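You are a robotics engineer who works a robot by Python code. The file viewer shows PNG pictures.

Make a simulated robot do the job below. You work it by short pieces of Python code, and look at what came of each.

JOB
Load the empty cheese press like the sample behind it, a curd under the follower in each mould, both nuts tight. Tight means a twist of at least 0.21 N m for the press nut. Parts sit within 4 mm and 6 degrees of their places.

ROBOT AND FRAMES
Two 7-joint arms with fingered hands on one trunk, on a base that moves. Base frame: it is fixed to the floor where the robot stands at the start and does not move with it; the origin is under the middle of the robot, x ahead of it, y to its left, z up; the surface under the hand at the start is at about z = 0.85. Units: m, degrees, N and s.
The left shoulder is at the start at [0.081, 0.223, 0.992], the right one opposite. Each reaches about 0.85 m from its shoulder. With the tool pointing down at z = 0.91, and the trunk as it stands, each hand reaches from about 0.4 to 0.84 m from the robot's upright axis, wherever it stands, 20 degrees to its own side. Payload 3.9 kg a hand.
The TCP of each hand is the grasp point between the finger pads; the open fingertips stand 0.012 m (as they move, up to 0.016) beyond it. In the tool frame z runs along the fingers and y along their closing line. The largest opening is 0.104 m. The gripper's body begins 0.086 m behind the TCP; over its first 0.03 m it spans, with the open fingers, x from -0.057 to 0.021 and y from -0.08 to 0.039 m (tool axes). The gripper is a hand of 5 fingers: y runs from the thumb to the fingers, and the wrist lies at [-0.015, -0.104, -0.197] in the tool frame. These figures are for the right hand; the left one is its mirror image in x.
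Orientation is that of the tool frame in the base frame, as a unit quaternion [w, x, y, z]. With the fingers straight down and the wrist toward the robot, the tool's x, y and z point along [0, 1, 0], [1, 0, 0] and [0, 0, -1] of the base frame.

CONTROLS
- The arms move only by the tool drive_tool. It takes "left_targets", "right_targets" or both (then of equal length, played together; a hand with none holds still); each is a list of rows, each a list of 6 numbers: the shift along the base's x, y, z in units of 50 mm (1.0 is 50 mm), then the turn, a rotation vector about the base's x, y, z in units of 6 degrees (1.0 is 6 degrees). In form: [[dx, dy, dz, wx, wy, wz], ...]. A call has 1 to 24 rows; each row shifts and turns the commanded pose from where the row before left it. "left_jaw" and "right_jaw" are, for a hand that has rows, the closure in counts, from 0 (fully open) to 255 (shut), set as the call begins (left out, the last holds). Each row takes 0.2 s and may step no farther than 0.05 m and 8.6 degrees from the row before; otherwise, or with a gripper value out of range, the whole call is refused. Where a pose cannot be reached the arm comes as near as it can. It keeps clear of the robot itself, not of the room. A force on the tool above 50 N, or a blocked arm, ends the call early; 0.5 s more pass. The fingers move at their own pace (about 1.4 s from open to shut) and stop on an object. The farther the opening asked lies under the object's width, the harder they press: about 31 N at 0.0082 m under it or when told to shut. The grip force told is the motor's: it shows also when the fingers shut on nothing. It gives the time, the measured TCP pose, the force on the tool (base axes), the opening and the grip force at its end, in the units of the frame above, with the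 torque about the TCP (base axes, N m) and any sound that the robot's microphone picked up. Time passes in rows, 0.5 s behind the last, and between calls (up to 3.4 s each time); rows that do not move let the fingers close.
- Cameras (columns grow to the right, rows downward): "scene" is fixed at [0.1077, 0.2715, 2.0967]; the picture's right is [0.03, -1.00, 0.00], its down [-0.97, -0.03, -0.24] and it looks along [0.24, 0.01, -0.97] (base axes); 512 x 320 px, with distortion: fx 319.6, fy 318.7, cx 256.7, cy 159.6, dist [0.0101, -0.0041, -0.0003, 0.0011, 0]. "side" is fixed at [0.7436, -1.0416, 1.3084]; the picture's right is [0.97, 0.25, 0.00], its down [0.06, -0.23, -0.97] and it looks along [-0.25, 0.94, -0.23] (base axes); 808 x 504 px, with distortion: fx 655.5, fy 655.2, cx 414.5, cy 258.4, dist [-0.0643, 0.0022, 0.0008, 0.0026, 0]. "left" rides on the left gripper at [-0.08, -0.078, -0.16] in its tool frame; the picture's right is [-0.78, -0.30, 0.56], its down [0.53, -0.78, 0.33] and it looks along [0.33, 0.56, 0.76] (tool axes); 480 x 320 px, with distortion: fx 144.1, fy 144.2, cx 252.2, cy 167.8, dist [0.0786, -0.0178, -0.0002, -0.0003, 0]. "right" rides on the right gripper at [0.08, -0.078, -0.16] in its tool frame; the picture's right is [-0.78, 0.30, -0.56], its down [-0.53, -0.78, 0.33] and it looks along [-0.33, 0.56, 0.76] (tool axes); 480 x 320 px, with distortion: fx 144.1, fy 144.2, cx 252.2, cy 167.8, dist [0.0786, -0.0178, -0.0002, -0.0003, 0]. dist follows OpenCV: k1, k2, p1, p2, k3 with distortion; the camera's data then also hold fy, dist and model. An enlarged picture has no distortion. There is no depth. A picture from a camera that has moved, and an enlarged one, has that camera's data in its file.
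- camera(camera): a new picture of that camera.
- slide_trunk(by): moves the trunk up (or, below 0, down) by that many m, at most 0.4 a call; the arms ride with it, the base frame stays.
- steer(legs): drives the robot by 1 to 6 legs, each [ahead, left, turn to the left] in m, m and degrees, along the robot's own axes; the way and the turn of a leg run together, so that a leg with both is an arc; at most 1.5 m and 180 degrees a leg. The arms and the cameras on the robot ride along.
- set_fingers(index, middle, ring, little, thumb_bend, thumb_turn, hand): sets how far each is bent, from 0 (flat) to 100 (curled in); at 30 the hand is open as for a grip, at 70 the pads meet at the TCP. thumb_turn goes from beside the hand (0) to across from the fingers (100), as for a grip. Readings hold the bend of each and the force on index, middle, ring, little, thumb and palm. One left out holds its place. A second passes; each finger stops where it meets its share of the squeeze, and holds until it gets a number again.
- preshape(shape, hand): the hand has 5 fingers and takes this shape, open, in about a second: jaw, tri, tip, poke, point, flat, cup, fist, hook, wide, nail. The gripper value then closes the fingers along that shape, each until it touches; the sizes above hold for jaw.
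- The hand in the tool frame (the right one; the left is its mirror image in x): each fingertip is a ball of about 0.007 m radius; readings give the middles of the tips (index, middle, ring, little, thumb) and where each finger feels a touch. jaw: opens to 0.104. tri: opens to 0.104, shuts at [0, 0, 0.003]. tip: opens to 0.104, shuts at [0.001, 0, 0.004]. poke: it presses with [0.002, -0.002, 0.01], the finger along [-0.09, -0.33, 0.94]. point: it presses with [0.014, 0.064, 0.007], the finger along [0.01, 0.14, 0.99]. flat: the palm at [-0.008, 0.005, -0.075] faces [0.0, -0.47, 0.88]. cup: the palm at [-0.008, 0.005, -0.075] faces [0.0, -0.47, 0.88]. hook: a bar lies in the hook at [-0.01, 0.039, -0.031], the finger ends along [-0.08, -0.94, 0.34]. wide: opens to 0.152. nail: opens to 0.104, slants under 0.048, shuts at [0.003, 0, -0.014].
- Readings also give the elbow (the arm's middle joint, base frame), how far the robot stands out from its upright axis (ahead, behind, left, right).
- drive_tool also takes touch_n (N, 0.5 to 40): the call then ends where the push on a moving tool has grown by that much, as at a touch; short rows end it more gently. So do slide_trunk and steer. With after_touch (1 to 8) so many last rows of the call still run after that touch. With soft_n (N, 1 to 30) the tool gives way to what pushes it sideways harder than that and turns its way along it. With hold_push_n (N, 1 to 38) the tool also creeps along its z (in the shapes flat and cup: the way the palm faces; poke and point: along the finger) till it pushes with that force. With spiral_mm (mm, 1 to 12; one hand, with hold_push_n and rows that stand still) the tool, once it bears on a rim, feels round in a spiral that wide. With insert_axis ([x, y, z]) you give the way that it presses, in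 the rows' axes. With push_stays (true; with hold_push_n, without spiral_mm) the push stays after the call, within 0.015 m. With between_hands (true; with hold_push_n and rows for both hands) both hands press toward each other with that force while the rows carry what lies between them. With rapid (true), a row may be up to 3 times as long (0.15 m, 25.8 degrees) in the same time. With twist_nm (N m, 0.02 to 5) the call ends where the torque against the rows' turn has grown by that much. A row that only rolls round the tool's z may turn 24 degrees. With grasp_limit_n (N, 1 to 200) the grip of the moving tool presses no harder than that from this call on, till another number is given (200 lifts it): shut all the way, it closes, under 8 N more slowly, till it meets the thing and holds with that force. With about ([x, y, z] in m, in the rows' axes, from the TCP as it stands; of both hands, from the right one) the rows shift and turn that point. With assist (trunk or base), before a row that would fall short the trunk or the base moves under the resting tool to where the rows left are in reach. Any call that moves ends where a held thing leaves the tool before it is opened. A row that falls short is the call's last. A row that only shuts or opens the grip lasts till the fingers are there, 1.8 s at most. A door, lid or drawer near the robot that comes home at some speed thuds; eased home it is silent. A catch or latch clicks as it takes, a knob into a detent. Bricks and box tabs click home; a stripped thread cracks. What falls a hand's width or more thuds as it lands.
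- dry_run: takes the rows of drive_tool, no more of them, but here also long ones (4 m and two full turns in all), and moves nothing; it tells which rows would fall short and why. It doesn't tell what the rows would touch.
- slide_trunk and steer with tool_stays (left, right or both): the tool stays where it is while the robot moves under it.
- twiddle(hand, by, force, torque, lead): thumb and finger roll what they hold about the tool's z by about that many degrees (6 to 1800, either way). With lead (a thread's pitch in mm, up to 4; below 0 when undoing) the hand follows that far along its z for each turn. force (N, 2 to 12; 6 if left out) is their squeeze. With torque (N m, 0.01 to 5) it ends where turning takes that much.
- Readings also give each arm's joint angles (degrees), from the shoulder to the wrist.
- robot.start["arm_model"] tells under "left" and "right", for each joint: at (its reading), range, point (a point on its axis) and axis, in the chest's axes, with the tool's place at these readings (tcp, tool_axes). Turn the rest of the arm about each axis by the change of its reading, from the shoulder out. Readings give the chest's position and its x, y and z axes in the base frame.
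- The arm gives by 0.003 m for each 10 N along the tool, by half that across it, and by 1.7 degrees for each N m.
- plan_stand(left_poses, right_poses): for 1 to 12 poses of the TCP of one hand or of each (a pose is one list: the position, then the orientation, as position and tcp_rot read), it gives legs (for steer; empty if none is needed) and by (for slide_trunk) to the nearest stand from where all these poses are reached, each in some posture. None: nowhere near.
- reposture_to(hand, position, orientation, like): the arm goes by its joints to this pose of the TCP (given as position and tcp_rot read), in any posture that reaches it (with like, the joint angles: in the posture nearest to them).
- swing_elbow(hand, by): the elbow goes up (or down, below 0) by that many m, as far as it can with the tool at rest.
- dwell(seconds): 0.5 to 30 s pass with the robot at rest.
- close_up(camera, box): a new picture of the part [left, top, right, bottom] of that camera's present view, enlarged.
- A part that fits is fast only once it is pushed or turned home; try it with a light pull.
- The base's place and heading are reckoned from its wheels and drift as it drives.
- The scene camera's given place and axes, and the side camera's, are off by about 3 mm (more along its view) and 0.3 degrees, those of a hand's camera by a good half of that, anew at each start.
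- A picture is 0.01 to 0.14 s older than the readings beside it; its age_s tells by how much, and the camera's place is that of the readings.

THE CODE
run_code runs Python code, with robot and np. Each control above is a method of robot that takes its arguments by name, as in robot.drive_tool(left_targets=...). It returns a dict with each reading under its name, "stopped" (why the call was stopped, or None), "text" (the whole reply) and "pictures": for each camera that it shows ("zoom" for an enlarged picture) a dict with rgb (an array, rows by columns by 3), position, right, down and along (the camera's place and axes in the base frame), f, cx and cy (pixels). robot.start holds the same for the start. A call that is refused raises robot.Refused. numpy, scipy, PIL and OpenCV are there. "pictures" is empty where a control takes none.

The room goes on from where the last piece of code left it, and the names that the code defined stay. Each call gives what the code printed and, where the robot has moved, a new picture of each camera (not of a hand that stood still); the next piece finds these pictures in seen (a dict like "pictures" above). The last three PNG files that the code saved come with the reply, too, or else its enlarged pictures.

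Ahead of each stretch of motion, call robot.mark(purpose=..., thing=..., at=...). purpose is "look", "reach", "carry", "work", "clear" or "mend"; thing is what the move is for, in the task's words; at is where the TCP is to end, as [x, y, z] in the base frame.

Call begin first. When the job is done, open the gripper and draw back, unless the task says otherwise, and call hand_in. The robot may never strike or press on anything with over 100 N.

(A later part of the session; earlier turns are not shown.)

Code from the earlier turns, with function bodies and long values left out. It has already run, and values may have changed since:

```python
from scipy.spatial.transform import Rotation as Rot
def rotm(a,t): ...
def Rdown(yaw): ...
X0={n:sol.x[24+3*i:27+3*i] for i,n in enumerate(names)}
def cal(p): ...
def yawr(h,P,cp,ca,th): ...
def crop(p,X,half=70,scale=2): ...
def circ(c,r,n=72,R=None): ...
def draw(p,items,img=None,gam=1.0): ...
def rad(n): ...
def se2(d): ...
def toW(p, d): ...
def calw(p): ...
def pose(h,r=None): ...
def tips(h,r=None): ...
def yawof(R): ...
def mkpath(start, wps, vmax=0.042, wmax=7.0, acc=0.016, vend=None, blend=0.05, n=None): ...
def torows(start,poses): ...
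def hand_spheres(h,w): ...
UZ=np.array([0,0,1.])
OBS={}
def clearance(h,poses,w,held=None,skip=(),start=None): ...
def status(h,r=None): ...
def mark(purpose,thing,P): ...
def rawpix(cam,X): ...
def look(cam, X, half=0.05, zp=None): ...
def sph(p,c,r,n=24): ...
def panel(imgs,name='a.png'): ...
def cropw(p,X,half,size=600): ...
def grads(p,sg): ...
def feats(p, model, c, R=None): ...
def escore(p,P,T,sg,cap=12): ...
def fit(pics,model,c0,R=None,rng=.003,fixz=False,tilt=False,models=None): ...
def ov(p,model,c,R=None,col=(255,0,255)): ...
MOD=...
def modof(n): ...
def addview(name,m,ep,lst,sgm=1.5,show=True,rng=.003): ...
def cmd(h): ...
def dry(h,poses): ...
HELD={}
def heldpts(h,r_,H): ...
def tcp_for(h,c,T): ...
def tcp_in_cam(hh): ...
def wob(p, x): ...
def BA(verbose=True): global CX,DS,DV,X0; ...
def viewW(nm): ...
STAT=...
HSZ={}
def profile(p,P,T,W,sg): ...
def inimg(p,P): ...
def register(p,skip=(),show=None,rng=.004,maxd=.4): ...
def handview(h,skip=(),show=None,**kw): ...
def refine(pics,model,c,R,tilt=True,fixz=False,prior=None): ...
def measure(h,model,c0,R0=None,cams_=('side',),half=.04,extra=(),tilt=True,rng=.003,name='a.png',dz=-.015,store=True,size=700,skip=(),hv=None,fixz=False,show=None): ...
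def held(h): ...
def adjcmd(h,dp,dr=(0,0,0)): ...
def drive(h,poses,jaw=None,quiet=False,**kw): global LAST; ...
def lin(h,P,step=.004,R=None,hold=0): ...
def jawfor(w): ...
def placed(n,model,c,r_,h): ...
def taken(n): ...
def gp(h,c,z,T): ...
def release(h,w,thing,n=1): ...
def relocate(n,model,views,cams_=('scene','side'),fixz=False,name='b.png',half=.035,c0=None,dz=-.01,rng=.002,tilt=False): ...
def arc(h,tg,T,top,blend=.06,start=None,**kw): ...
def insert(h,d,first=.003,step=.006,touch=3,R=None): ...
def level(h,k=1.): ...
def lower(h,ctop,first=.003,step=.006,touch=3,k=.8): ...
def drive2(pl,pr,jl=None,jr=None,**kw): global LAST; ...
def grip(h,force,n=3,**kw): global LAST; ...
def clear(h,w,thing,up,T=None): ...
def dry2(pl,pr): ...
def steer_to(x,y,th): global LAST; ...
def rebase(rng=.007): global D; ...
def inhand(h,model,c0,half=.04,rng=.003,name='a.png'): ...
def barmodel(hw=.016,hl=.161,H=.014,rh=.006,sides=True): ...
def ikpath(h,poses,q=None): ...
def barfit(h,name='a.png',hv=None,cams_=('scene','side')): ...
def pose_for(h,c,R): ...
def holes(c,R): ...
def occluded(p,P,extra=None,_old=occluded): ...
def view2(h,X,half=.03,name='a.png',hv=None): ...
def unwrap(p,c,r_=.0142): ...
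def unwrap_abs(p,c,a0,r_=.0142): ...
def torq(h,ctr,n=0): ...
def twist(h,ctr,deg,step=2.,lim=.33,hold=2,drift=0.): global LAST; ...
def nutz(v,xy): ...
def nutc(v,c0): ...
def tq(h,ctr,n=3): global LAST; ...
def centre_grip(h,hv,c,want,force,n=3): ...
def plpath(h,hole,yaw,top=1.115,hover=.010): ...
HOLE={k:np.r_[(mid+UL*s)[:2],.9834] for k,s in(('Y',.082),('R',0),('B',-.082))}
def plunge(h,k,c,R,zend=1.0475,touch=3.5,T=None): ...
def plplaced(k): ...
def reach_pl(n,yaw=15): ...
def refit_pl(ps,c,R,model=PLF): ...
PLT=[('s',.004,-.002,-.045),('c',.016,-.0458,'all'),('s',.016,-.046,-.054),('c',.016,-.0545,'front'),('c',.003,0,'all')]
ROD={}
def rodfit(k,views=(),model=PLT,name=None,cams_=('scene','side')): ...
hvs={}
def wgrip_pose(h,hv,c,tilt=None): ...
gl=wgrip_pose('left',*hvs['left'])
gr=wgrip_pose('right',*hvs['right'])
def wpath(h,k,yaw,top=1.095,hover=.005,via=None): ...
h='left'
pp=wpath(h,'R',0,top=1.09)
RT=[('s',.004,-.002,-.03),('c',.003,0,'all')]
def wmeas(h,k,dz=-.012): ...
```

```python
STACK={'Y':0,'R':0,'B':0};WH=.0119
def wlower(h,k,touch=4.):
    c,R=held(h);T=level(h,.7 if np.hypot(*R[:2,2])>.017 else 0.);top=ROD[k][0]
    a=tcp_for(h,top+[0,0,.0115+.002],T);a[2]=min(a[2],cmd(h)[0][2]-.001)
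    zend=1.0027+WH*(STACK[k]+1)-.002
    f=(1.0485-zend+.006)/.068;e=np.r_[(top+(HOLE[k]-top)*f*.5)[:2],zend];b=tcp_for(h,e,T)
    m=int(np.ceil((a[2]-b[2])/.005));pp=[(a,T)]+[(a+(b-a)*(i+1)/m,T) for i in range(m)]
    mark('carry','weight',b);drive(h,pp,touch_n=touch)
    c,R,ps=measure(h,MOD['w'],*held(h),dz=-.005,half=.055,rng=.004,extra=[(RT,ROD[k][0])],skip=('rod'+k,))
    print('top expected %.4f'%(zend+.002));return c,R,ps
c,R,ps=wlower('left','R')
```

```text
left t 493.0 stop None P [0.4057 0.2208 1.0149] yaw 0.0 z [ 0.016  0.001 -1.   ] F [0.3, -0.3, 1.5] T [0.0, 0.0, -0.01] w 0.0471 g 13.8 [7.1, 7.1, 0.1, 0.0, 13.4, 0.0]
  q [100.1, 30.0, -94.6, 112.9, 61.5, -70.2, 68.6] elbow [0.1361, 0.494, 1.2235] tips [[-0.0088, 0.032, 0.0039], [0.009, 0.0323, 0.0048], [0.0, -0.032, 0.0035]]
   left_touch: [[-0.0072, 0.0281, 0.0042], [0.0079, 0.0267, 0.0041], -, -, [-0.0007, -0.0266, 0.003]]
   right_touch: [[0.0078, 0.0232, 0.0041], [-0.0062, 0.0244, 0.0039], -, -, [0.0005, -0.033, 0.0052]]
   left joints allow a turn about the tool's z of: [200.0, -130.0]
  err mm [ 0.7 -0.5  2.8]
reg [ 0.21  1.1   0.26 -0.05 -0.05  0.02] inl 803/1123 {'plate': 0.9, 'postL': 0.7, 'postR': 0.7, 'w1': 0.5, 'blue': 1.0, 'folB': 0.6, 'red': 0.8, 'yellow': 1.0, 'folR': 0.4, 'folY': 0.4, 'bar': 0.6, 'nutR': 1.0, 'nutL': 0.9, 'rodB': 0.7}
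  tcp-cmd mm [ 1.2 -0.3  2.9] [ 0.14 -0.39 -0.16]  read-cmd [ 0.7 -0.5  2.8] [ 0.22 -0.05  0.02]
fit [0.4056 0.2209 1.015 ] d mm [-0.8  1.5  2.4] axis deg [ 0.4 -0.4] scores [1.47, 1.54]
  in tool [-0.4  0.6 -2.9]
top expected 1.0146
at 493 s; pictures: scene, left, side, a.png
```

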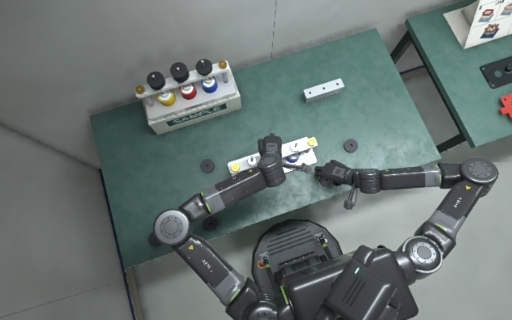

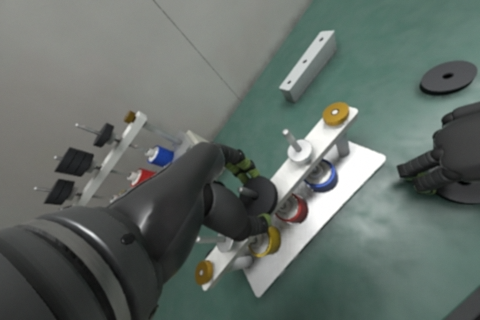

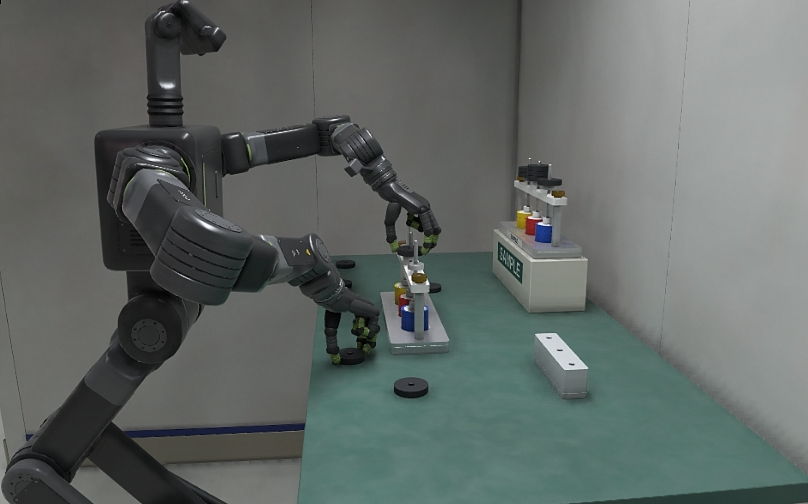

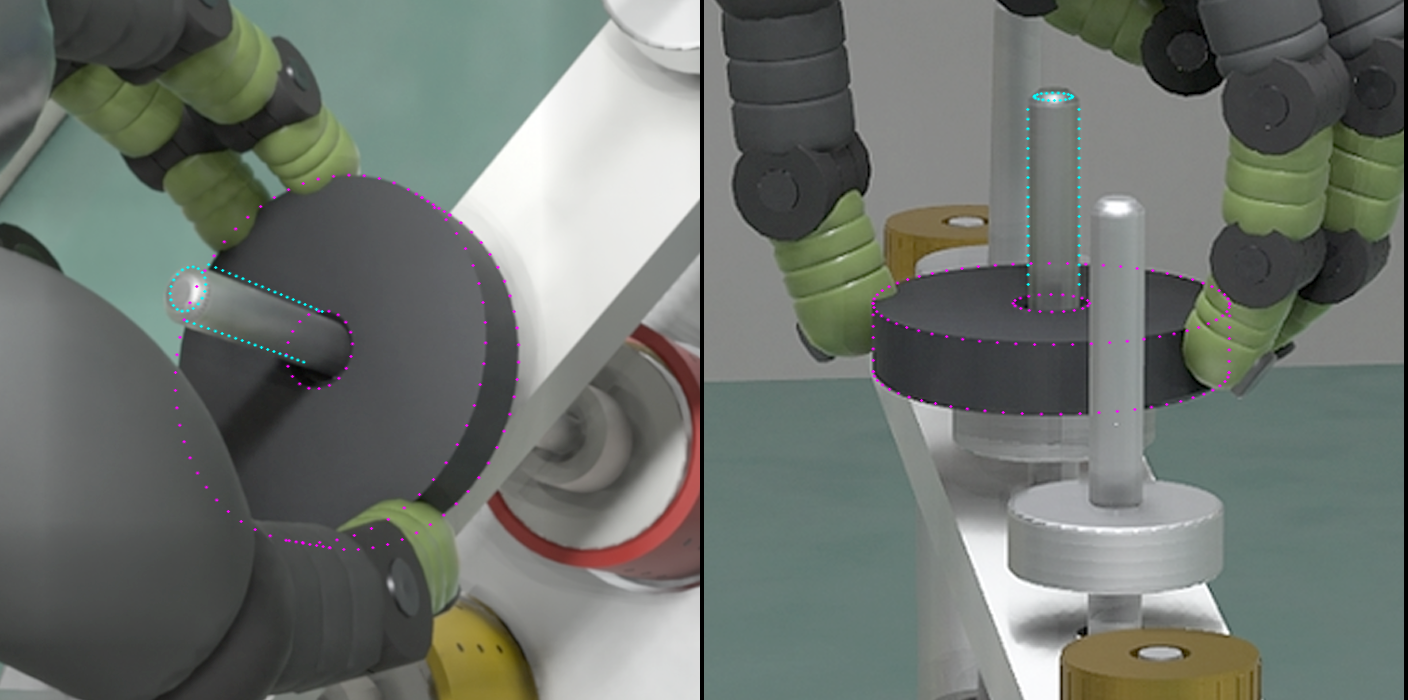

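```python
def wplaced(h,k,c):
    STACK[k]+=1;OBS['stack'+k]=(c[0],c[1],.028,c[2]);HELD.pop(h,None);HSZ.pop(h,None);STAT.pop('rod'+k,None)
wplaced('left','R',c)
def wreach(h,n,yaw,top=1.095,via=None,z=.8655):
    P,T0=cmd(h);T=Rdown(yaw)@Rot.from_rotvec([-np.radians(.7),0,0]).as_matrix();tg=gp(h,X0[n],z,T)
    if via is None:
        u=(tg-P)[:2];via=np.r_[P[:2]+u*max(.75,min(1,.22/np.linalg.norm(u))),top-.015]
    return mkpath((P,T0),[(np.r_[P[:2],top],T0),(np.array(via),None),(tg+[0,0,.06],T),(tg,T)],blend=.06)
def chk(h,pp,w=.0375,skip=(),hp=None):
    t=robot.dry_run(**{h+'_targets':torows(cmd(h),pp)})['text'].split('\n')[0][:170]
    print(len(pp),t,clearance(h,pp,w,hp,skip=skip,start=cmd(h)))
for yaw in (10,0,-10,-20):
    print(yaw);chk('left',wreach('left','w3',yaw),skip=('w3','table','stackR'))
```

```text
10
15 every row is in reach [('flR', (0.0138, 0, 5)), ('rodR', (0.0179, 0, 14)), ('nutL', (0.0189, 14, 34)), ('bar', (0.022, 0, 5))]
0
15 every row is in reach [('flR', (0.0138, 0, 5)), ('rodR', (0.0179, 0, 14)), ('bar', (0.022, 0, 5)), ('rodY', (0.0282, 4, 0))]
-10
15 every row is in reach [('flR', (0.0138, 0, 5)), ('rodR', (0.0179, 0, 14)), ('bar', (0.022, 0, 5)), ('rodY', (0.0283, 4, 0))]
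-20
15 every row is in reach [('flR', (0.0138, 0, 5)), ('rodR', (0.0179, 0, 14)), ('bar', (0.022, 0, 5)), ('rodY', (0.0282, 4, 0))]
at 493 s; pictures: scene, side
```

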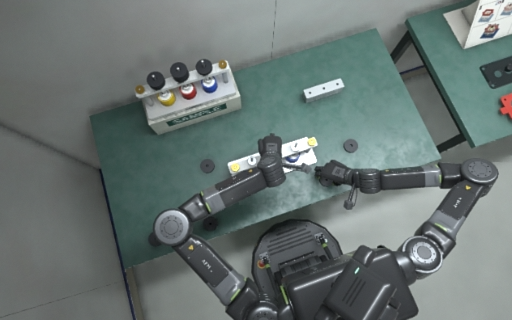

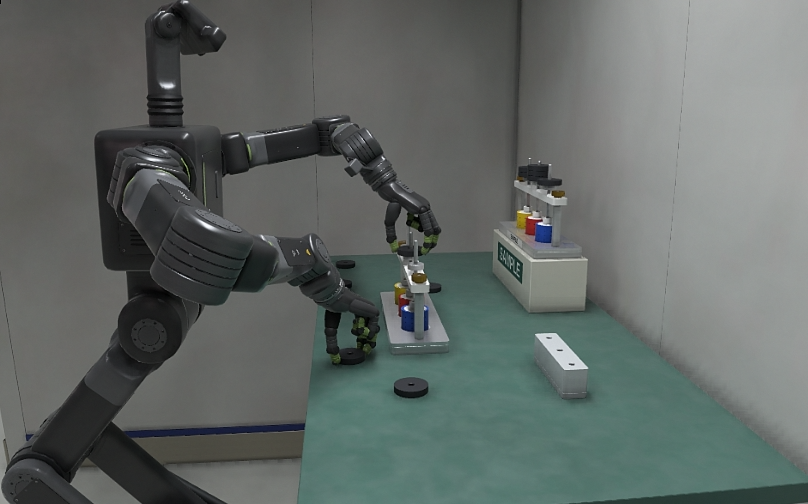

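```python
h='left';pp=wreach(h,'w3',-8,top=1.09)
release(h,.076,'weight',n=1)
mark('reach','weight',pp[-1][0]);drive(h,pp)
def rodtop(k,views=()):
    n=STACK[k];L=1.0485-(1.003+WH*n)-.002
    m=PLT if n==0 else [('s',.004,-.002,-L),('c',.003,0,'all')]
    c0,R0=ROD[k];ps=list(views)+[look(c_,c0+[0,0,-.012],.04) for c_ in('scene','side')]
    c,R,s=fit(ps,m,c0,rng=.003,fixz=True);c,R=refine(ps,m,c,np.eye(3),False,True)
    print('rod',k,c,'moved',((c-c0)*1000).round(1),[round(float(escore(p,*feats(p,m,c,R),1.6)),2) for p in ps]);ROD[k]=(c,R)
    panel([draw(q,[ov(q,m,c,R)],gam=.8) for q in [cropw(p,c+[0,0,-.012],.035,450) for p in ps]],'r.png')
rodtop('R')
h='right';taken('w1');pp=wpath(h,'R',50,top=1.09,via=(.37,.04,1.08))
chk(h,pp,.03,skip=('table',),hp=heldpts(h,.028,.0115))
```

```text
opened 0.0762 [0.0, 0.0, 0.0, 0.1, 0.0, 0.1] [0.0, 0.2, 0.9] []
left t 498.8 stop None P [0.3891 0.4743 0.8663] yaw -8.1 z [ 0.006  0.002 -1.   ] F [0.5, 0.7, -0.5] T [0.03, -0.02, -0.01] w 0.0761 g 0.1 [0.0, 0.0, 0.1, 0.0, 0.0, 0.1]
  q [81.5, 56.6, -97.4, 92.5, 75.0, -37.4, 13.0] elbow [0.005, 0.567, 1.1476] tips [[-0.0084, 0.0446, 0.0034], [0.009, 0.0441, 0.004], [-0.0005, -0.0461, 0.0033]]
   right_touch: [[0.0073, 0.0225, 0.0032], [-0.0072, 0.023, 0.0039], -, -, [0.0013, -0.032, 0.0048]]
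   left joints allow a turn about the tool's z of: [110.0, -200.0]
  err mm [ 0.9 -0.5  0.8]
rod R [0.4058 0.221  1.0484] moved [-0.5  1.4  0. ] [1.37, 1.95]
13 every row is in reach [('rodR', (0.0144, 12, 0)), ('rodB', (0.0278, 8, 9)), ('stackR', (0.0339, 12, 0)), ('base', (0.0352, 0, 10))]
at 499 s; pictures: scene, left, side, r.png
```

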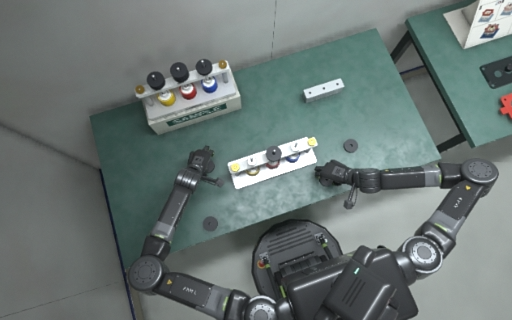

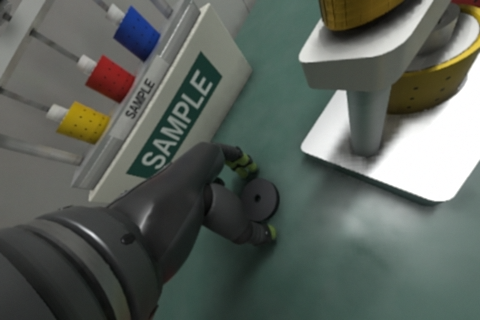

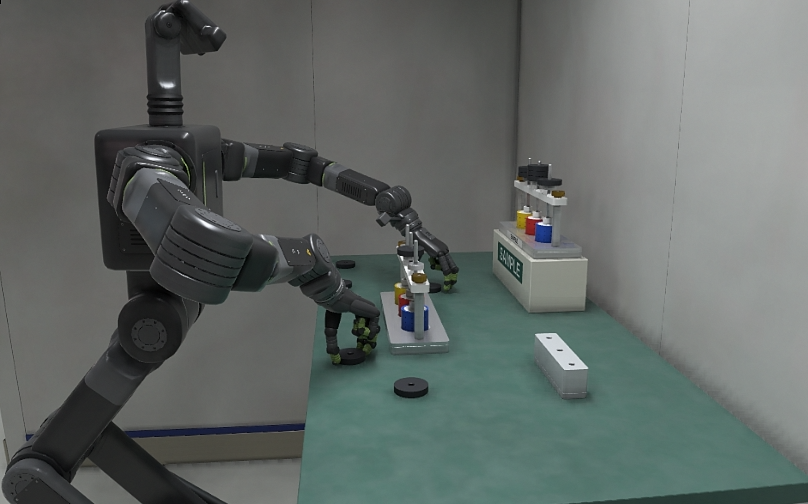

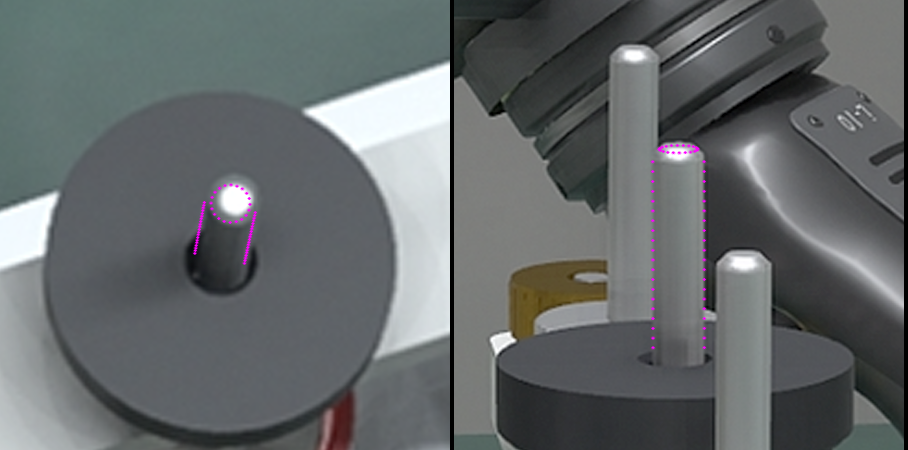

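```python
ROD['R']=(ROD['R'][0]+[.0003,-.0005,0],ROD['R'][1])
h='right';pp=wpath(h,'R',50,top=1.09,via=(.37,.04,1.08))
mark('carry','weight',pp[-1][0]);drive(h,pp)
c,R,ps=wmeas(h,'R')
```

```text
right t 502.5 stop None P [0.4081 0.2249 1.0644] yaw 49.5 z [ 0.017  0.011 -1.   ] F [0.5, -0.5, -1.6] T [0.02, -0.01, 0.01] w 0.0455 g 14.1 [5.8, 8.9, 0.0, 0.1, 13.5, 0.0]
  q [101.6, 24.4, -88.2, 106.6, 68.3, -71.4, 58.6] elbow [0.3976, -0.1672, 1.2428] tips [[0.0085, 0.0277, 0.0033], [-0.0095, 0.0281, 0.0041], [-0.001, -0.0362, 0.0034]]
   right_touch: [[0.0076, 0.0234, 0.0037], [-0.0065, 0.0237, 0.0041], -, -, [0.0, -0.0303, 0.0027]]
   right joints allow a turn about the tool's z of: [150.0, -150.0]
  err mm [0.6 0.1 1.1]
reg [-0.14  1.43 -0.08 -0.11 -0.18 -0.07] inl 816/1176 {'plate': 1.0, 'postL': 0.6, 'postR': 0.7, 'blue': 1.0, 'folB': 0.7, 'red': 0.9, 'yellow': 1.0, 'folR': 0.5, 'folY': 0.4, 'bar': 0.5, 'nutR': 1.0, 'nutL': 0.9, 'rodY': 0.4, 'rodB': 0.8}
  tcp-cmd mm [0.8 0.  0.2] [ 0.26 -0.24 -0.46]  read-cmd [0.6 0.1 1.1] [ 0.21 -0.47 -0.51]
fit [0.406  0.2222 1.0639] d mm [-0.1  1.7 -1. ] axis deg [-0.7  0.4] scores [1.34, 1.42]
  in tool [-0.5 -3.  -0.7]
hole bottom - rod top mm [0.1 1.6 4. ]
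at 503 s; pictures: scene, right, side, a.png
```

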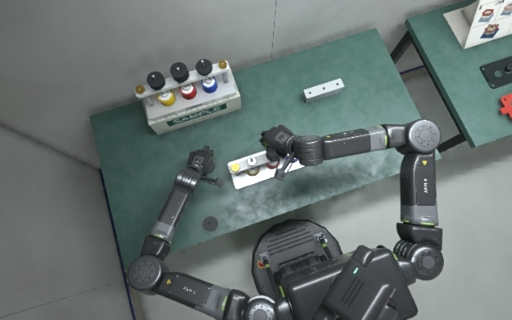

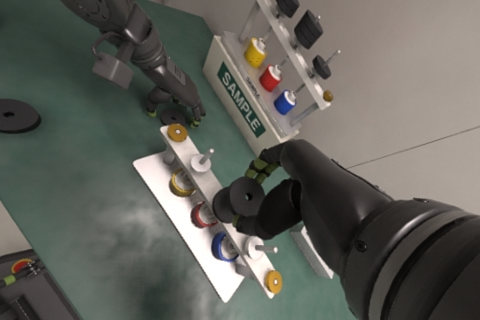

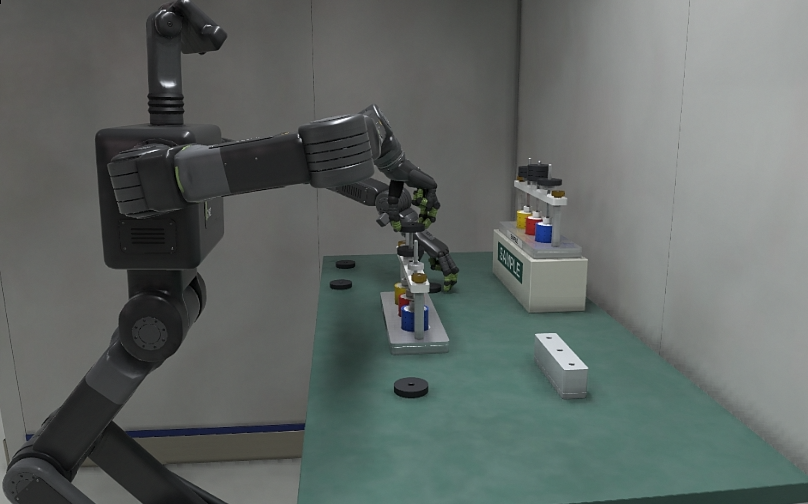

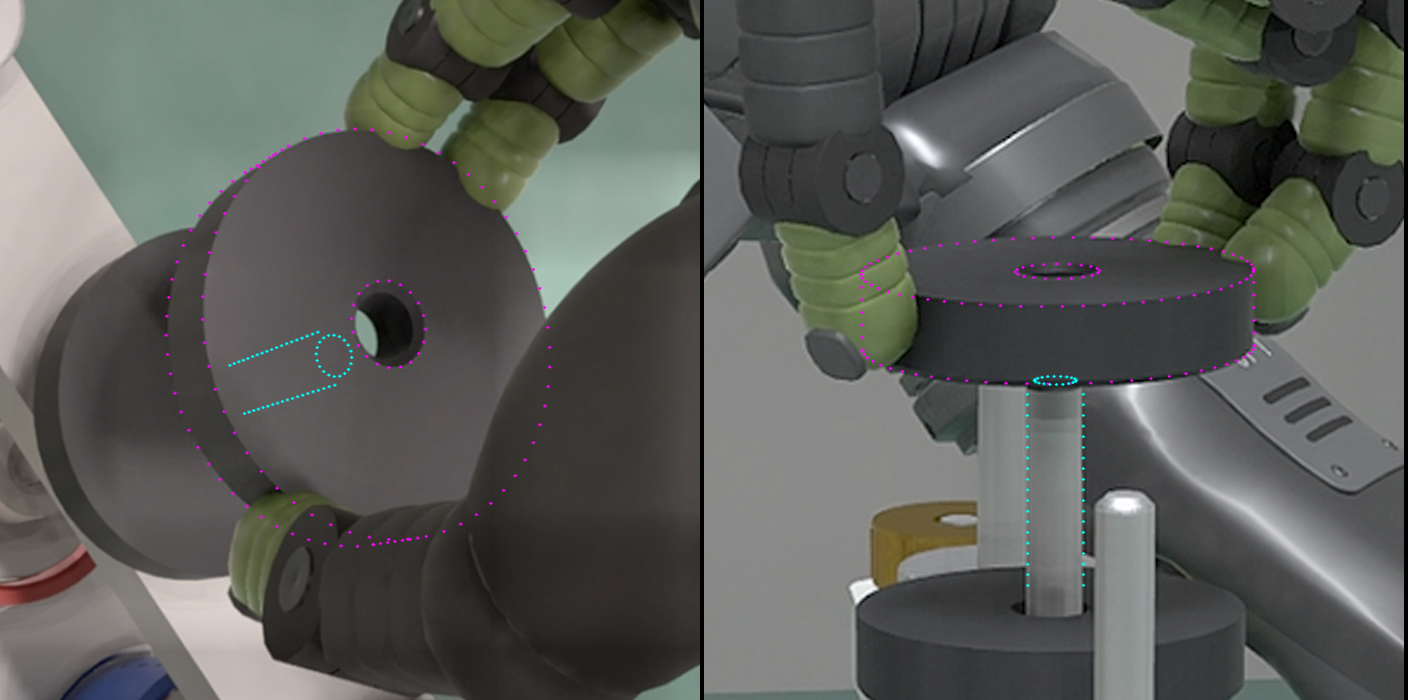

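```python
c,R,ps=wlower('right','R')
```

```text
right t 505.2 stop stopped in row 9 (right hand): the force on the tool changed by as much as was asked; the commanded pose now lies on the row's line, as far along as the tool got P [0.4076 0.2228 1.0255] yaw 49.5 z [ 0.014  0.014 -1.   ] F [0.3, -0.1, -0.7] T [-0.02, 0.0, -0.02] w 0.0456 g 14.0 [6.2, 8.0, 0.0, 0.0, 13.2, 0.0]
  q [97.5, 25.0, -90.3, 108.0, 63.1, -69.5, 60.4] elbow [0.4028, -0.1704, 1.2186] tips [[0.0088, 0.0276, 0.0038], [-0.0088, 0.0271, 0.0042], [0.0008, -0.0354, 0.0033]]
   right_touch: [[0.0072, 0.0226, 0.0042], [-0.0066, 0.023, 0.0028], -, -, [0.001, -0.0315, 0.0031]]
   right joints allow a turn about the tool's z of: [150.0, -190.0]
   stopped in row 9 (right hand): the force on the tool changed by as much as was asked; the commanded pose now lies on the row's line, as far along as the tool got
  err mm [-0.1 -0.   1.6]
reg [-0.4   0.48 -0.48 -0.04  0.04  0.06] inl 840/1211 {'plate': 0.9, 'postL': 0.6, 'postR': 0.7, 'blue': 0.9, 'folB': 0.7, 'red': 1.0, 'yellow': 0.9, 'folR': 0.4, 'folY': 0.4, 'bar': 0.5, 'nutR': 1.0, 'nutL': 1.0, 'rodY': 0.4, 'rodB': 0.8}
  tcp-cmd mm [ 1.3 -0.8  0.6] [ 0.36 -0.19 -0.44]  read-cmd [-0.1 -0.1 -0.1] [ 0.4  -0.3  -0.51]
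fit [0.4064 0.2192 1.0271] d mm [ 0.2 -1.   0.9] axis deg [0.5 0.2] scores [1.2, 1.15]
  in tool [-1.3 -3.7 -1.6]
top expected 1.0265
at 505 s; pictures: scene, right, side, a.png
```

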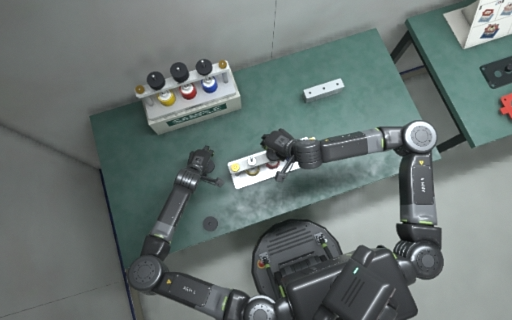

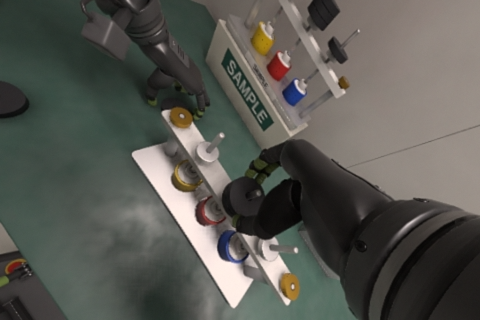

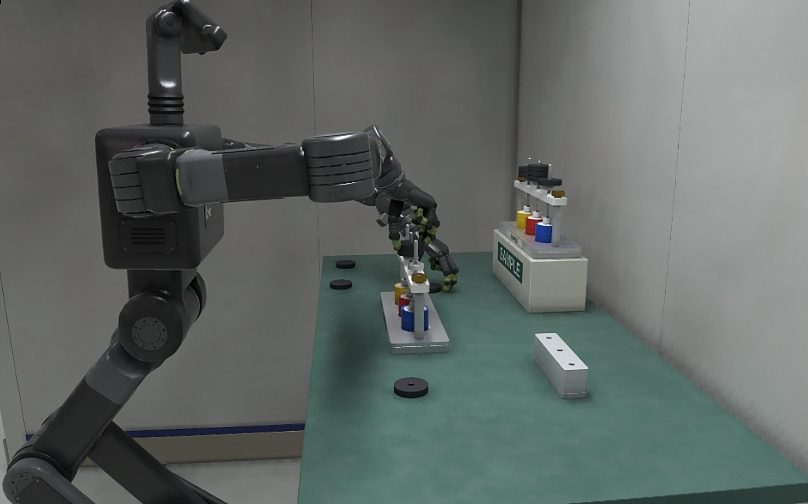

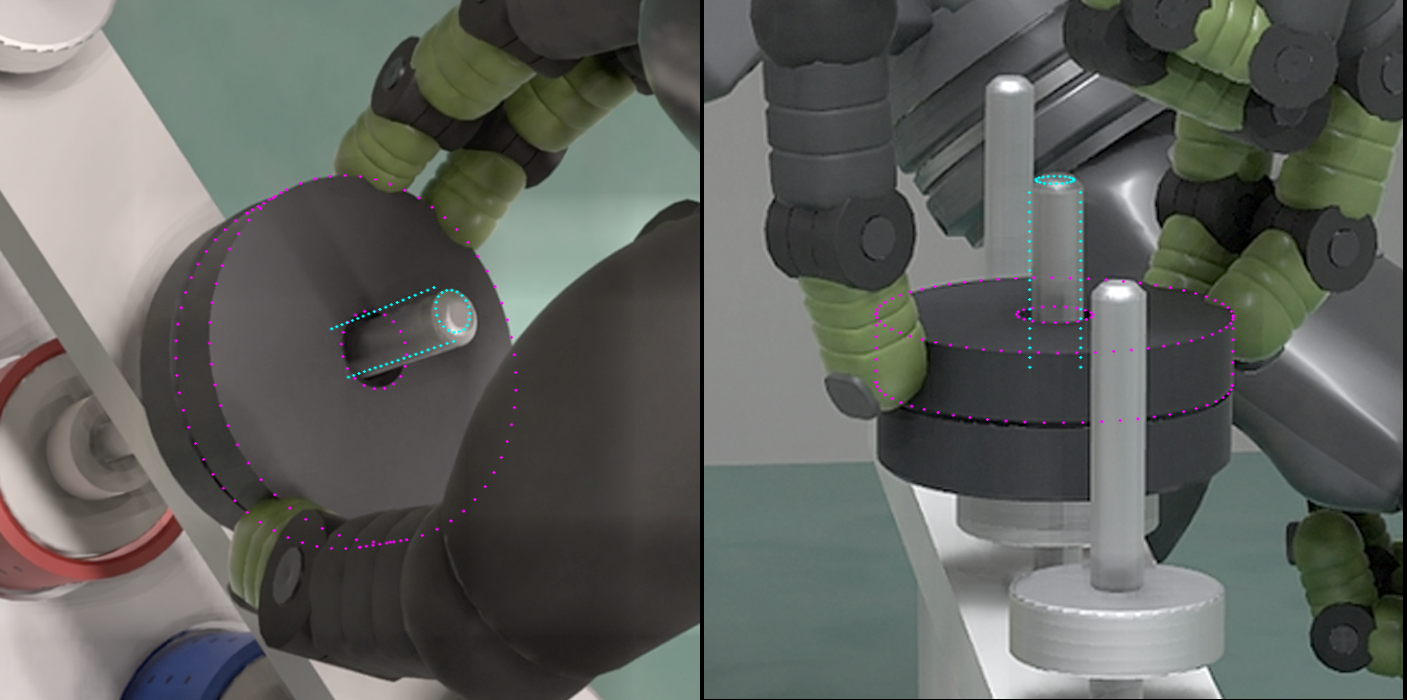

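```python
h='right';wplaced(h,'R',c);pp=wreach(h,'w2',35,top=1.095)
chk(h,pp,skip=('w2','table','stackR'))
release(h,.076,'weight',n=1)
mark('reach','weight',pp[-1][0]);drive(h,pp)
def wlook(h,n,cams_=('side',)):
    hv=handview(h);c=relocate(n,MOD['w'],[hv],half=.05,name=h+'.png',cams_=cams_,fixz=True);hvs[h]=(hv,c)
    Pt,Tt=hv['tcp'];print(h,'weight in tool',(Tt.T@(c-Pt)*1000).round(1),Pt,'read z',pose(h)[0][2])
wlook('left','w3');wlook('right','w2');rodtop('R')
```

```text
16 every row is in reach [('rodR', (0.018, 0, 14)), ('flR', (0.0181, 0, 0)), ('rodB', (0.0301, 4, 5)), ('bar', (0.033, 0, 0))]
opened 0.0759 [0.0, 0.0, 0.1, 0.1, 0.0, 0.1] [-0.3, -0.1, 0.3] []
right t 511.3 stop None P [ 0.493  -0.0939  0.8645] yaw 34.8 z [ 0.025  0.009 -1.   ] F [-0.4, -0.4, 0.0] T [0.01, -0.03, 0.0] w 0.0759 g 0.0 [0.0, 0.0, 0.0, 0.2, 0.1, 0.0]
  q [79.0, 75.7, -100.4, 118.6, 46.0, -41.8, 48.8] elbow [0.2761, -0.4221, 1.1578] tips [[0.0088, 0.0448, 0.0041], [-0.0087, 0.0441, 0.0037], [0.0005, -0.0462, 0.0026]]
   right joints allow a turn about the tool's z of: [130.0, -20.0]
  err mm [ 1.5  1.6 -1. ]
reg [ 0.28  0.08  0.36 -0.34 -0.18 -0.  ] inl 204/261 {'plate': 0.4, 'postL': 0.8, 'w3': 0.9, 'yellow': 1.0, 'folY': 0.7, 'bar': 0.6, 'nutL': 0.8}
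  tcp-cmd mm [ 2.7 -1.7  1.1] [-0.07 -0.07 -0.08]  read-cmd [ 1.8 -2.2  0.2] [ 0.24  0.36 -0.09]
w3 at [0.3872 0.4749 0.8635] d mm [-0.  -0.1  0. ] axis [-0.  0.] [1.82, 1.32]
left weight in tool [ 1.2 -3.9  3. ] [0.3909 0.4732 0.8666] read z 0.8657
reg [-0.62 -0.39  1.12 -0.03 -0.21 -0.07] inl 159/172 {'plate': 0.9, 'postR': 0.8, 'w2': 1.0}
  tcp-cmd mm [ 1.5 -0.9  0.1] [ 0.19 -0.86 -0.22]  read-cmd [ 1.5  1.6 -1. ] [ 0.14 -0.87 -0.2 ]
w2 at [ 0.4906 -0.0961  0.8636] d mm [-0.2  0.   0.1] axis [ 0. -0.] [1.94, 2.0]
right weight in tool [ 1.7 -1.9  1.9] [ 0.4931 -0.0964  0.8656] read z 0.8645
rod R [0.4068 0.2192 1.0484] moved [ 0.7 -1.3  0. ] [1.81, 1.92]
at 511 s; pictures: scene, right, side, left.png, right.png, r.png
```

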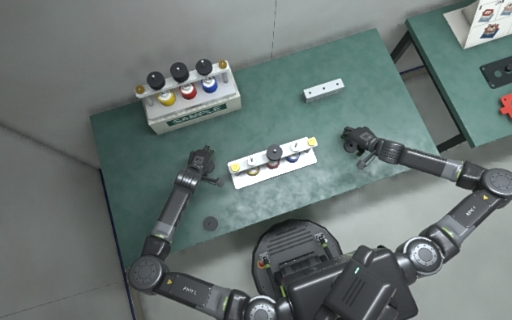

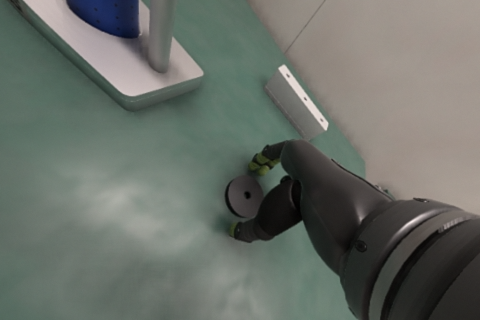

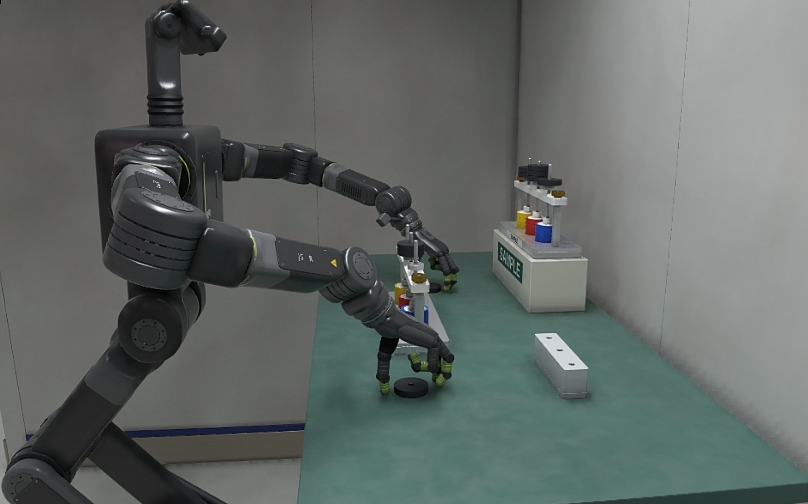

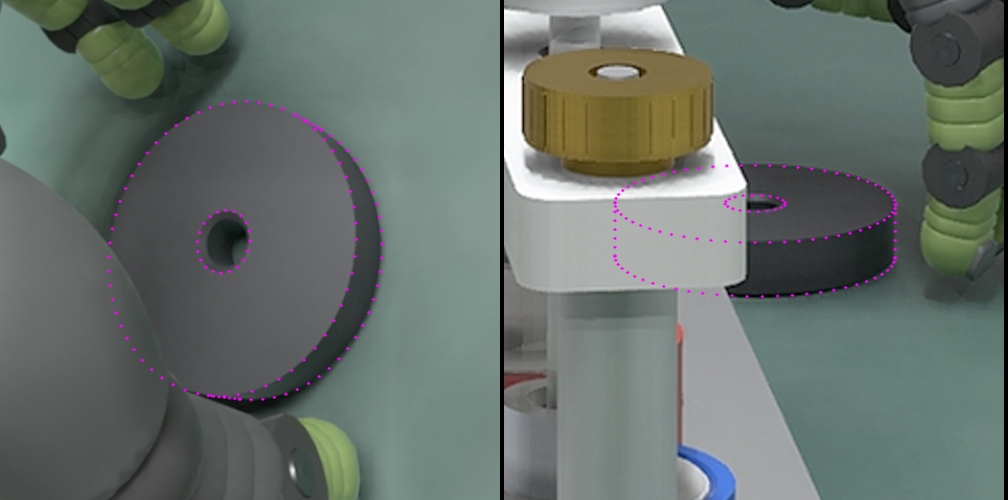

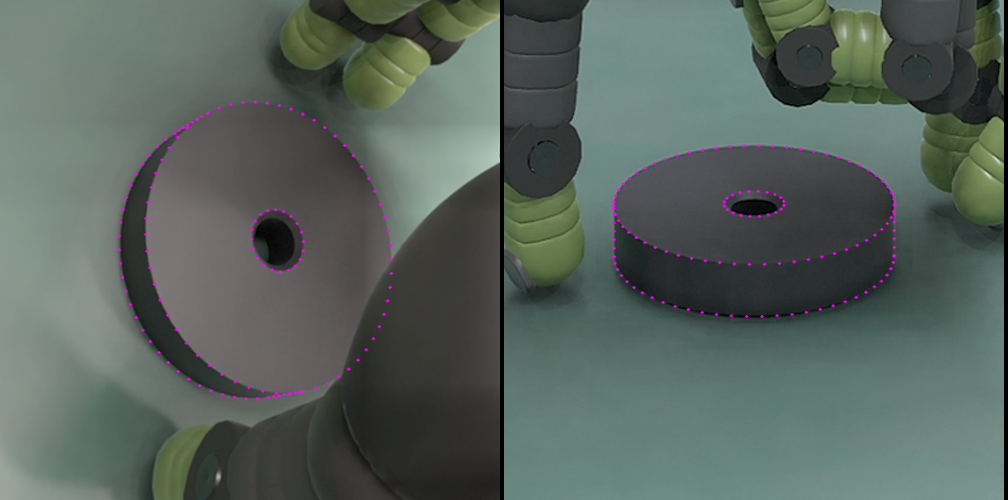

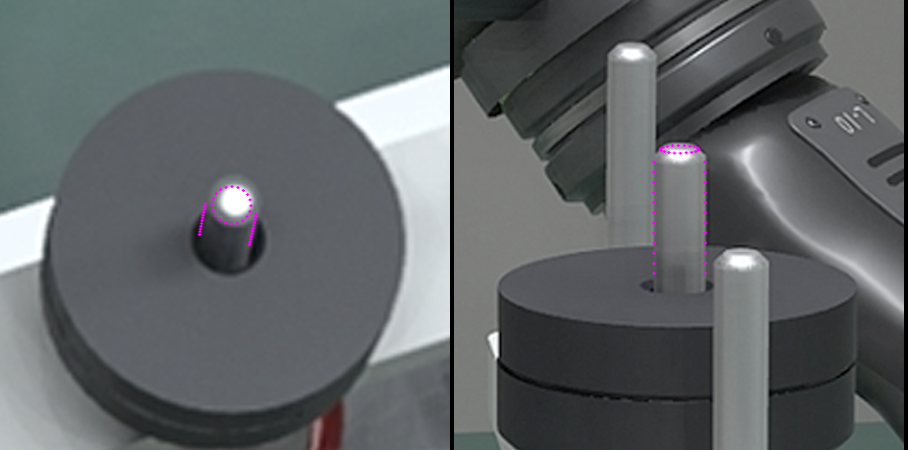

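```python
ROD['R']=(ROD['R'][0]+[.0003,-.0004,0],ROD['R'][1])
gl=wgrip_pose('left',*hvs['left']);gr=wgrip_pose('right',*hvs['right']);gr=(gr[0]+[0,0,.0004],gr[1])
mark('reach','weight',gl[0])
drive2([gl]*6,[gr]*6,255,255,grasp_limit_n=14)
for h,n in(('left','w3'),('right','w2')):
    HSZ[h]=(.028,.0115)
    c,R,ps=measure(h,MOD['w'],hvs[h][1],None,dz=-.005,half=.05,skip=(n,),name=h+'.png',size=600)
taken('w3');h='left';pp=wpath(h,'R',0,top=1.09,via=(.39,.45,1.07))
chk(h,pp,.03,skip=('table',),hp=heldpts(h,.028,.0115))
```

```text
left shift [-2.7  1.6 -2.9] tilt have 0.78 new 0.9
right shift [-1.7  0.9 -1.8] tilt have 1.51 new 0.9
left t 512.9 stop None P [0.3869 0.4731 0.8645] yaw -8.0 z [ 0.005  0.004 -1.   ] F [-0.7, -1.1, 0.4] T [0.02, 0.02, -0.02] w 0.0492 g 13.9 [3.0, 3.0, 0.1, 0.1, 6.5, 0.1]
  q [81.0, 57.0, -97.2, 92.9, 74.7, -37.4, 13.1] elbow [0.0005, 0.5659, 1.145] tips [[-0.0093, 0.0297, 0.004], [0.0085, 0.0316, 0.0044], [-0.0001, -0.0333, 0.0026]]
   left_mean force: [0.01, 0.05, -0.19]
   left_touch: [[-0.0077, 0.0262, 0.0041], [0.0073, 0.0267, 0.004], -, -, [-0.0003, -0.0276, 0.0026]]
   right_mean force: [0.06, 0.02, 0.02]
   right_touch: [[0.0066, 0.0231, 0.0046], -, -, -, [0.0002, -0.0307, 0.0029]]
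   left joints allow a turn about the tool's z of: [110.0, -200.0]
   right joints allow a turn about the tool's z of: [130.0, -20.0]
  err mm [ 1.4 -3.3  1.9]
right t 512.9 stop None P [ 0.4917 -0.0938  0.8642] yaw 34.5 z [ 0.016  0.001 -1.   ] F [0.4, 0.1, 0.0] T [-0.02, 0.02, -0.01] w 0.0514 g 10.8 [1.7, 0.0, 0.1, 0.0, 1.2, 0.1]
  q [79.0, 75.3, -100.3, 118.9, 45.9, -43.0, 49.3] elbow [0.2802, -0.421, 1.16] tips [[0.0095, 0.0277, 0.0038], [-0.0085, 0.0331, 0.0039], [0.0001, -0.0379, 0.0033]]
   left_mean force: [0.01, 0.05, -0.19]
   left_touch: [[-0.0077, 0.0262, 0.0041], [0.0073, 0.0267, 0.004], -, -, [-0.0003, -0.0276, 0.0026]]
   right_mean force: [0.06, 0.02, 0.02]
   right_touch: [[0.0066, 0.0231, 0.0046], -, -, -, [0.0002, -0.0307, 0.0029]]
   left joints allow a turn about the tool's z of: [110.0, -200.0]
   right joints allow a turn about the tool's z of: [130.0, -20.0]
  err mm [1.9 0.8 0.1]
reg [0.54 1.39 1.06 0.29 0.34 0.22] inl 119/156 {'plate': 0.9, 'postL': 0.9, 'yellow': 0.9, 'folY': 0.6, 'bar': 0.0}
  tcp-cmd mm [ 2.1 -1.4  3.7] [0.58 0.64 0.13]  read-cmd [ 1.4 -3.3  1.9] [ 0.34  0.55 -0.01]
fit [0.3859 0.4766 0.8633] d mm [-1.3  1.7 -0.2] axis deg [ 0.  -0.1] scores [1.4, 0.87]
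  in tool [ 0.2  0.4 -0.7]
reg [ 0.26 -0.47  0.19  0.01 -0.1  -0.07] inl 66/77 {'plate': 0.9, 'postR': 0.7}
  tcp-cmd mm [ 1.2 -0.5  0.8] [ 0.04 -0.87 -0.53]  read-cmd [1.9 0.8 0.1] [-0.01 -0.85 -0.51]
fit [ 0.4898 -0.097   0.8637] d mm [-0.8 -0.9  0.1] axis deg [-0.1 -0.1] scores [1.61, 1.61]
  in tool [-1.9 -1.4  0.5]
14 every row is in reach [('rodR', (0.0191, 13, 0)), ('rodY', (0.0198, 9, 0)), ('stackR', (0.0227, 13, 0)), ('bar', (0.0476, 0, 34))]
at 513 s; pictures: scene, right, left, side, left.png, right.png
```

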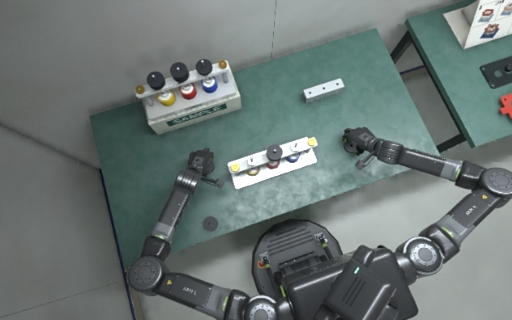

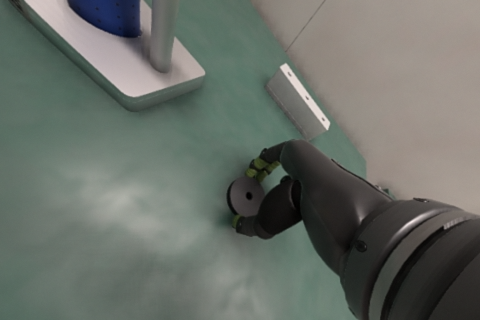

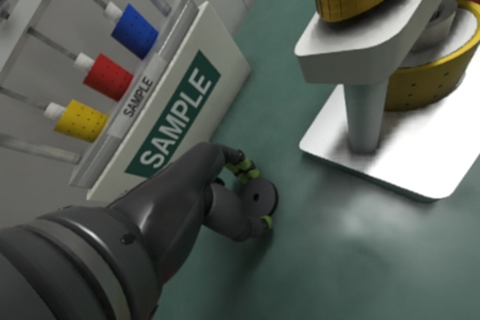

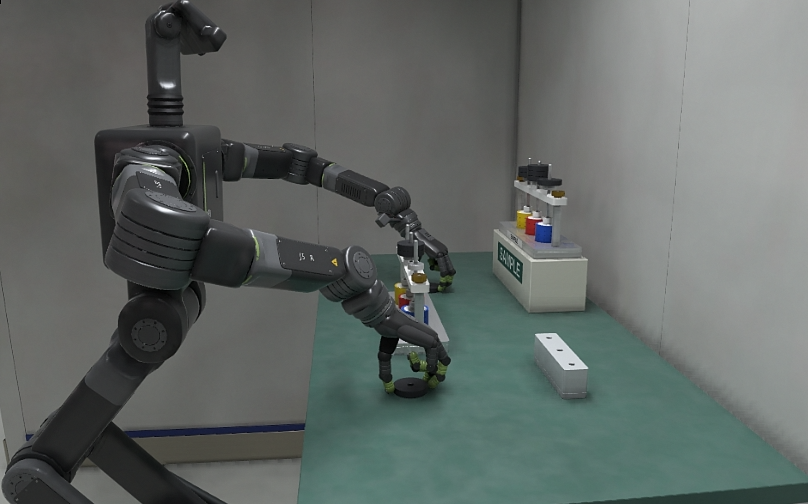

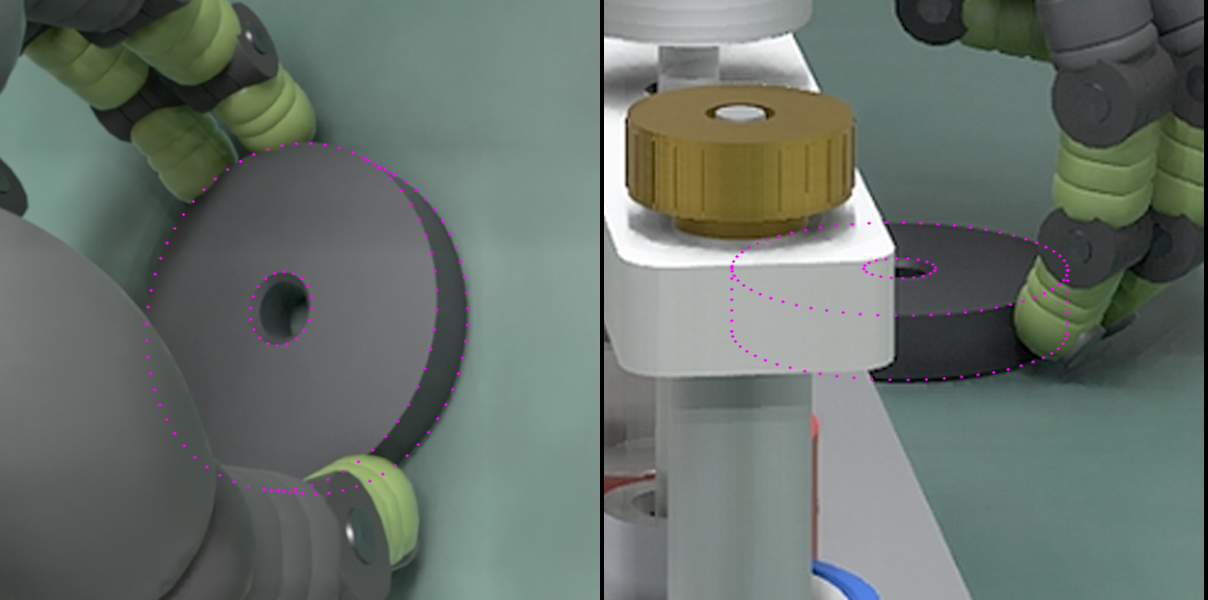

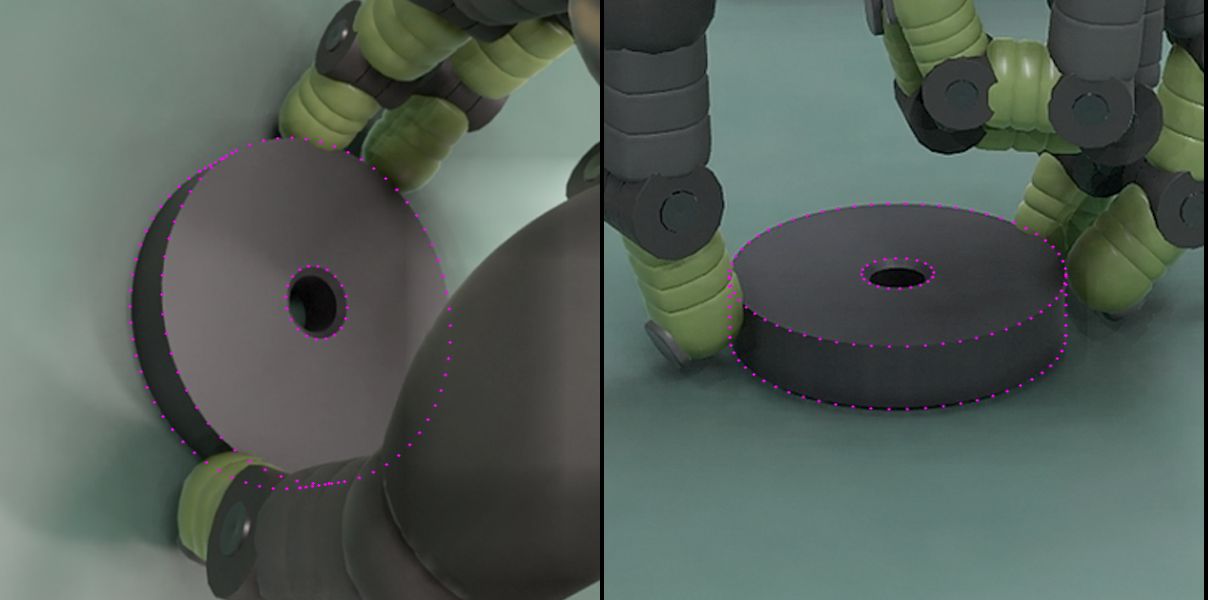

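```python
LAST=robot.dwell(seconds=.5);status('left');status('right')
for h in('left','right'):
    c,R,ps=measure(h,MOD['w'],held(h)[0],None,dz=-.005,half=.05,skip=('w2','bar'),name=h+'.png',size=600)
```

```text
left t 513.4 stop None P [0.3867 0.4732 0.8641] yaw -8.0 z [ 0.005  0.004 -1.   ] F [-0.8, -0.5, -0.4] T [0.0, -0.01, 0.04] w 0.0475 g 13.7 [6.4, 7.0, 0.0, 0.0, 13.8, 0.1]
  q [81.0, 57.0, -97.2, 92.9, 74.7, -37.4, 13.1] elbow [0.0026, 0.5658, 1.1425] tips [[-0.0093, 0.0297, 0.004], [0.0089, 0.0314, 0.0037], [-0.0005, -0.0325, 0.0027]]
   left_mean force: [0.0, 0.45, 0.19]
   left_touch: [[-0.0071, 0.0263, 0.0039], [0.0075, 0.028, 0.0035], -, -, [0.0007, -0.0276, 0.0019]]
   right_mean force: [-0.18, -0.23, -0.08]
   right_touch: [[0.0081, 0.0244, 0.0037], [-0.0077, 0.0259, 0.004], -, -, [0.0003, -0.0293, 0.0035]]
right t 513.4 stop None P [ 0.4914 -0.0939  0.8641] yaw 34.5 z [ 0.016  0.001 -1.   ] F [-0.3, -0.1, -0.1] T [0.01, 0.0, -0.01] w 0.047 g 14.2 [6.9, 6.2, 0.0, 0.0, 13.1, 0.0]
  q [79.0, 75.3, -100.3, 118.9, 45.9, -43.0, 49.4] elbow [0.2802, -0.421, 1.16] tips [[0.0095, 0.0286, 0.004], [-0.008, 0.0311, 0.0041], [0.0002, -0.0336, 0.0031]]
   left_mean force: [0.0, 0.45, 0.19]
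   left_touch: [[-0.0071, 0.0263, 0.0039], [0.0075, 0.028, 0.0035], -, -, [0.0007, -0.0276, 0.0019]]
   right_mean force: [-0.18, -0.23, -0.08]
   right_touch: [[0.0081, 0.0244, 0.0037], [-0.0077, 0.0259, 0.004], -, -, [0.0003, -0.0293, 0.0035]]
reg [ 1.05  1.07 -0.41  0.06 -0.07  0.07] inl 109/142 {'plate': 1.0, 'postL': 0.9, 'yellow': 0.5, 'folY': 0.6}
  tcp-cmd mm [ 2.5 -1.6  1.9] [ 0.35  0.23 -0.01]  read-cmd [ 1.2 -3.2  1.5] [ 0.34  0.55 -0.01]
fit [0.3863 0.4758 0.8635] d mm [ 0.4 -0.7  0.2] axis deg [ 0.1 -0.1] scores [1.3, 0.87]
  in tool [-0.5  0.8 -0.9]
reg [ 0.11 -0.4  -0.12  0.01 -0.15 -0.09] inl 68/77 {'plate': 0.9, 'postR': 0.8}
  tcp-cmd mm [ 0.9 -0.4  0.4] [ 0.05 -0.92 -0.54]  read-cmd [ 1.6  0.7 -0. ] [-0.01 -0.85 -0.51]
fit [ 0.4903 -0.0968  0.8636] d mm [ 0.5  0.2 -0.1] axis deg [0.1 0.1] scores [1.53, 1.49]
  in tool [-2.  -0.9  0.5]
at 513 s; pictures: scene, right, side, left.png, right.png
```

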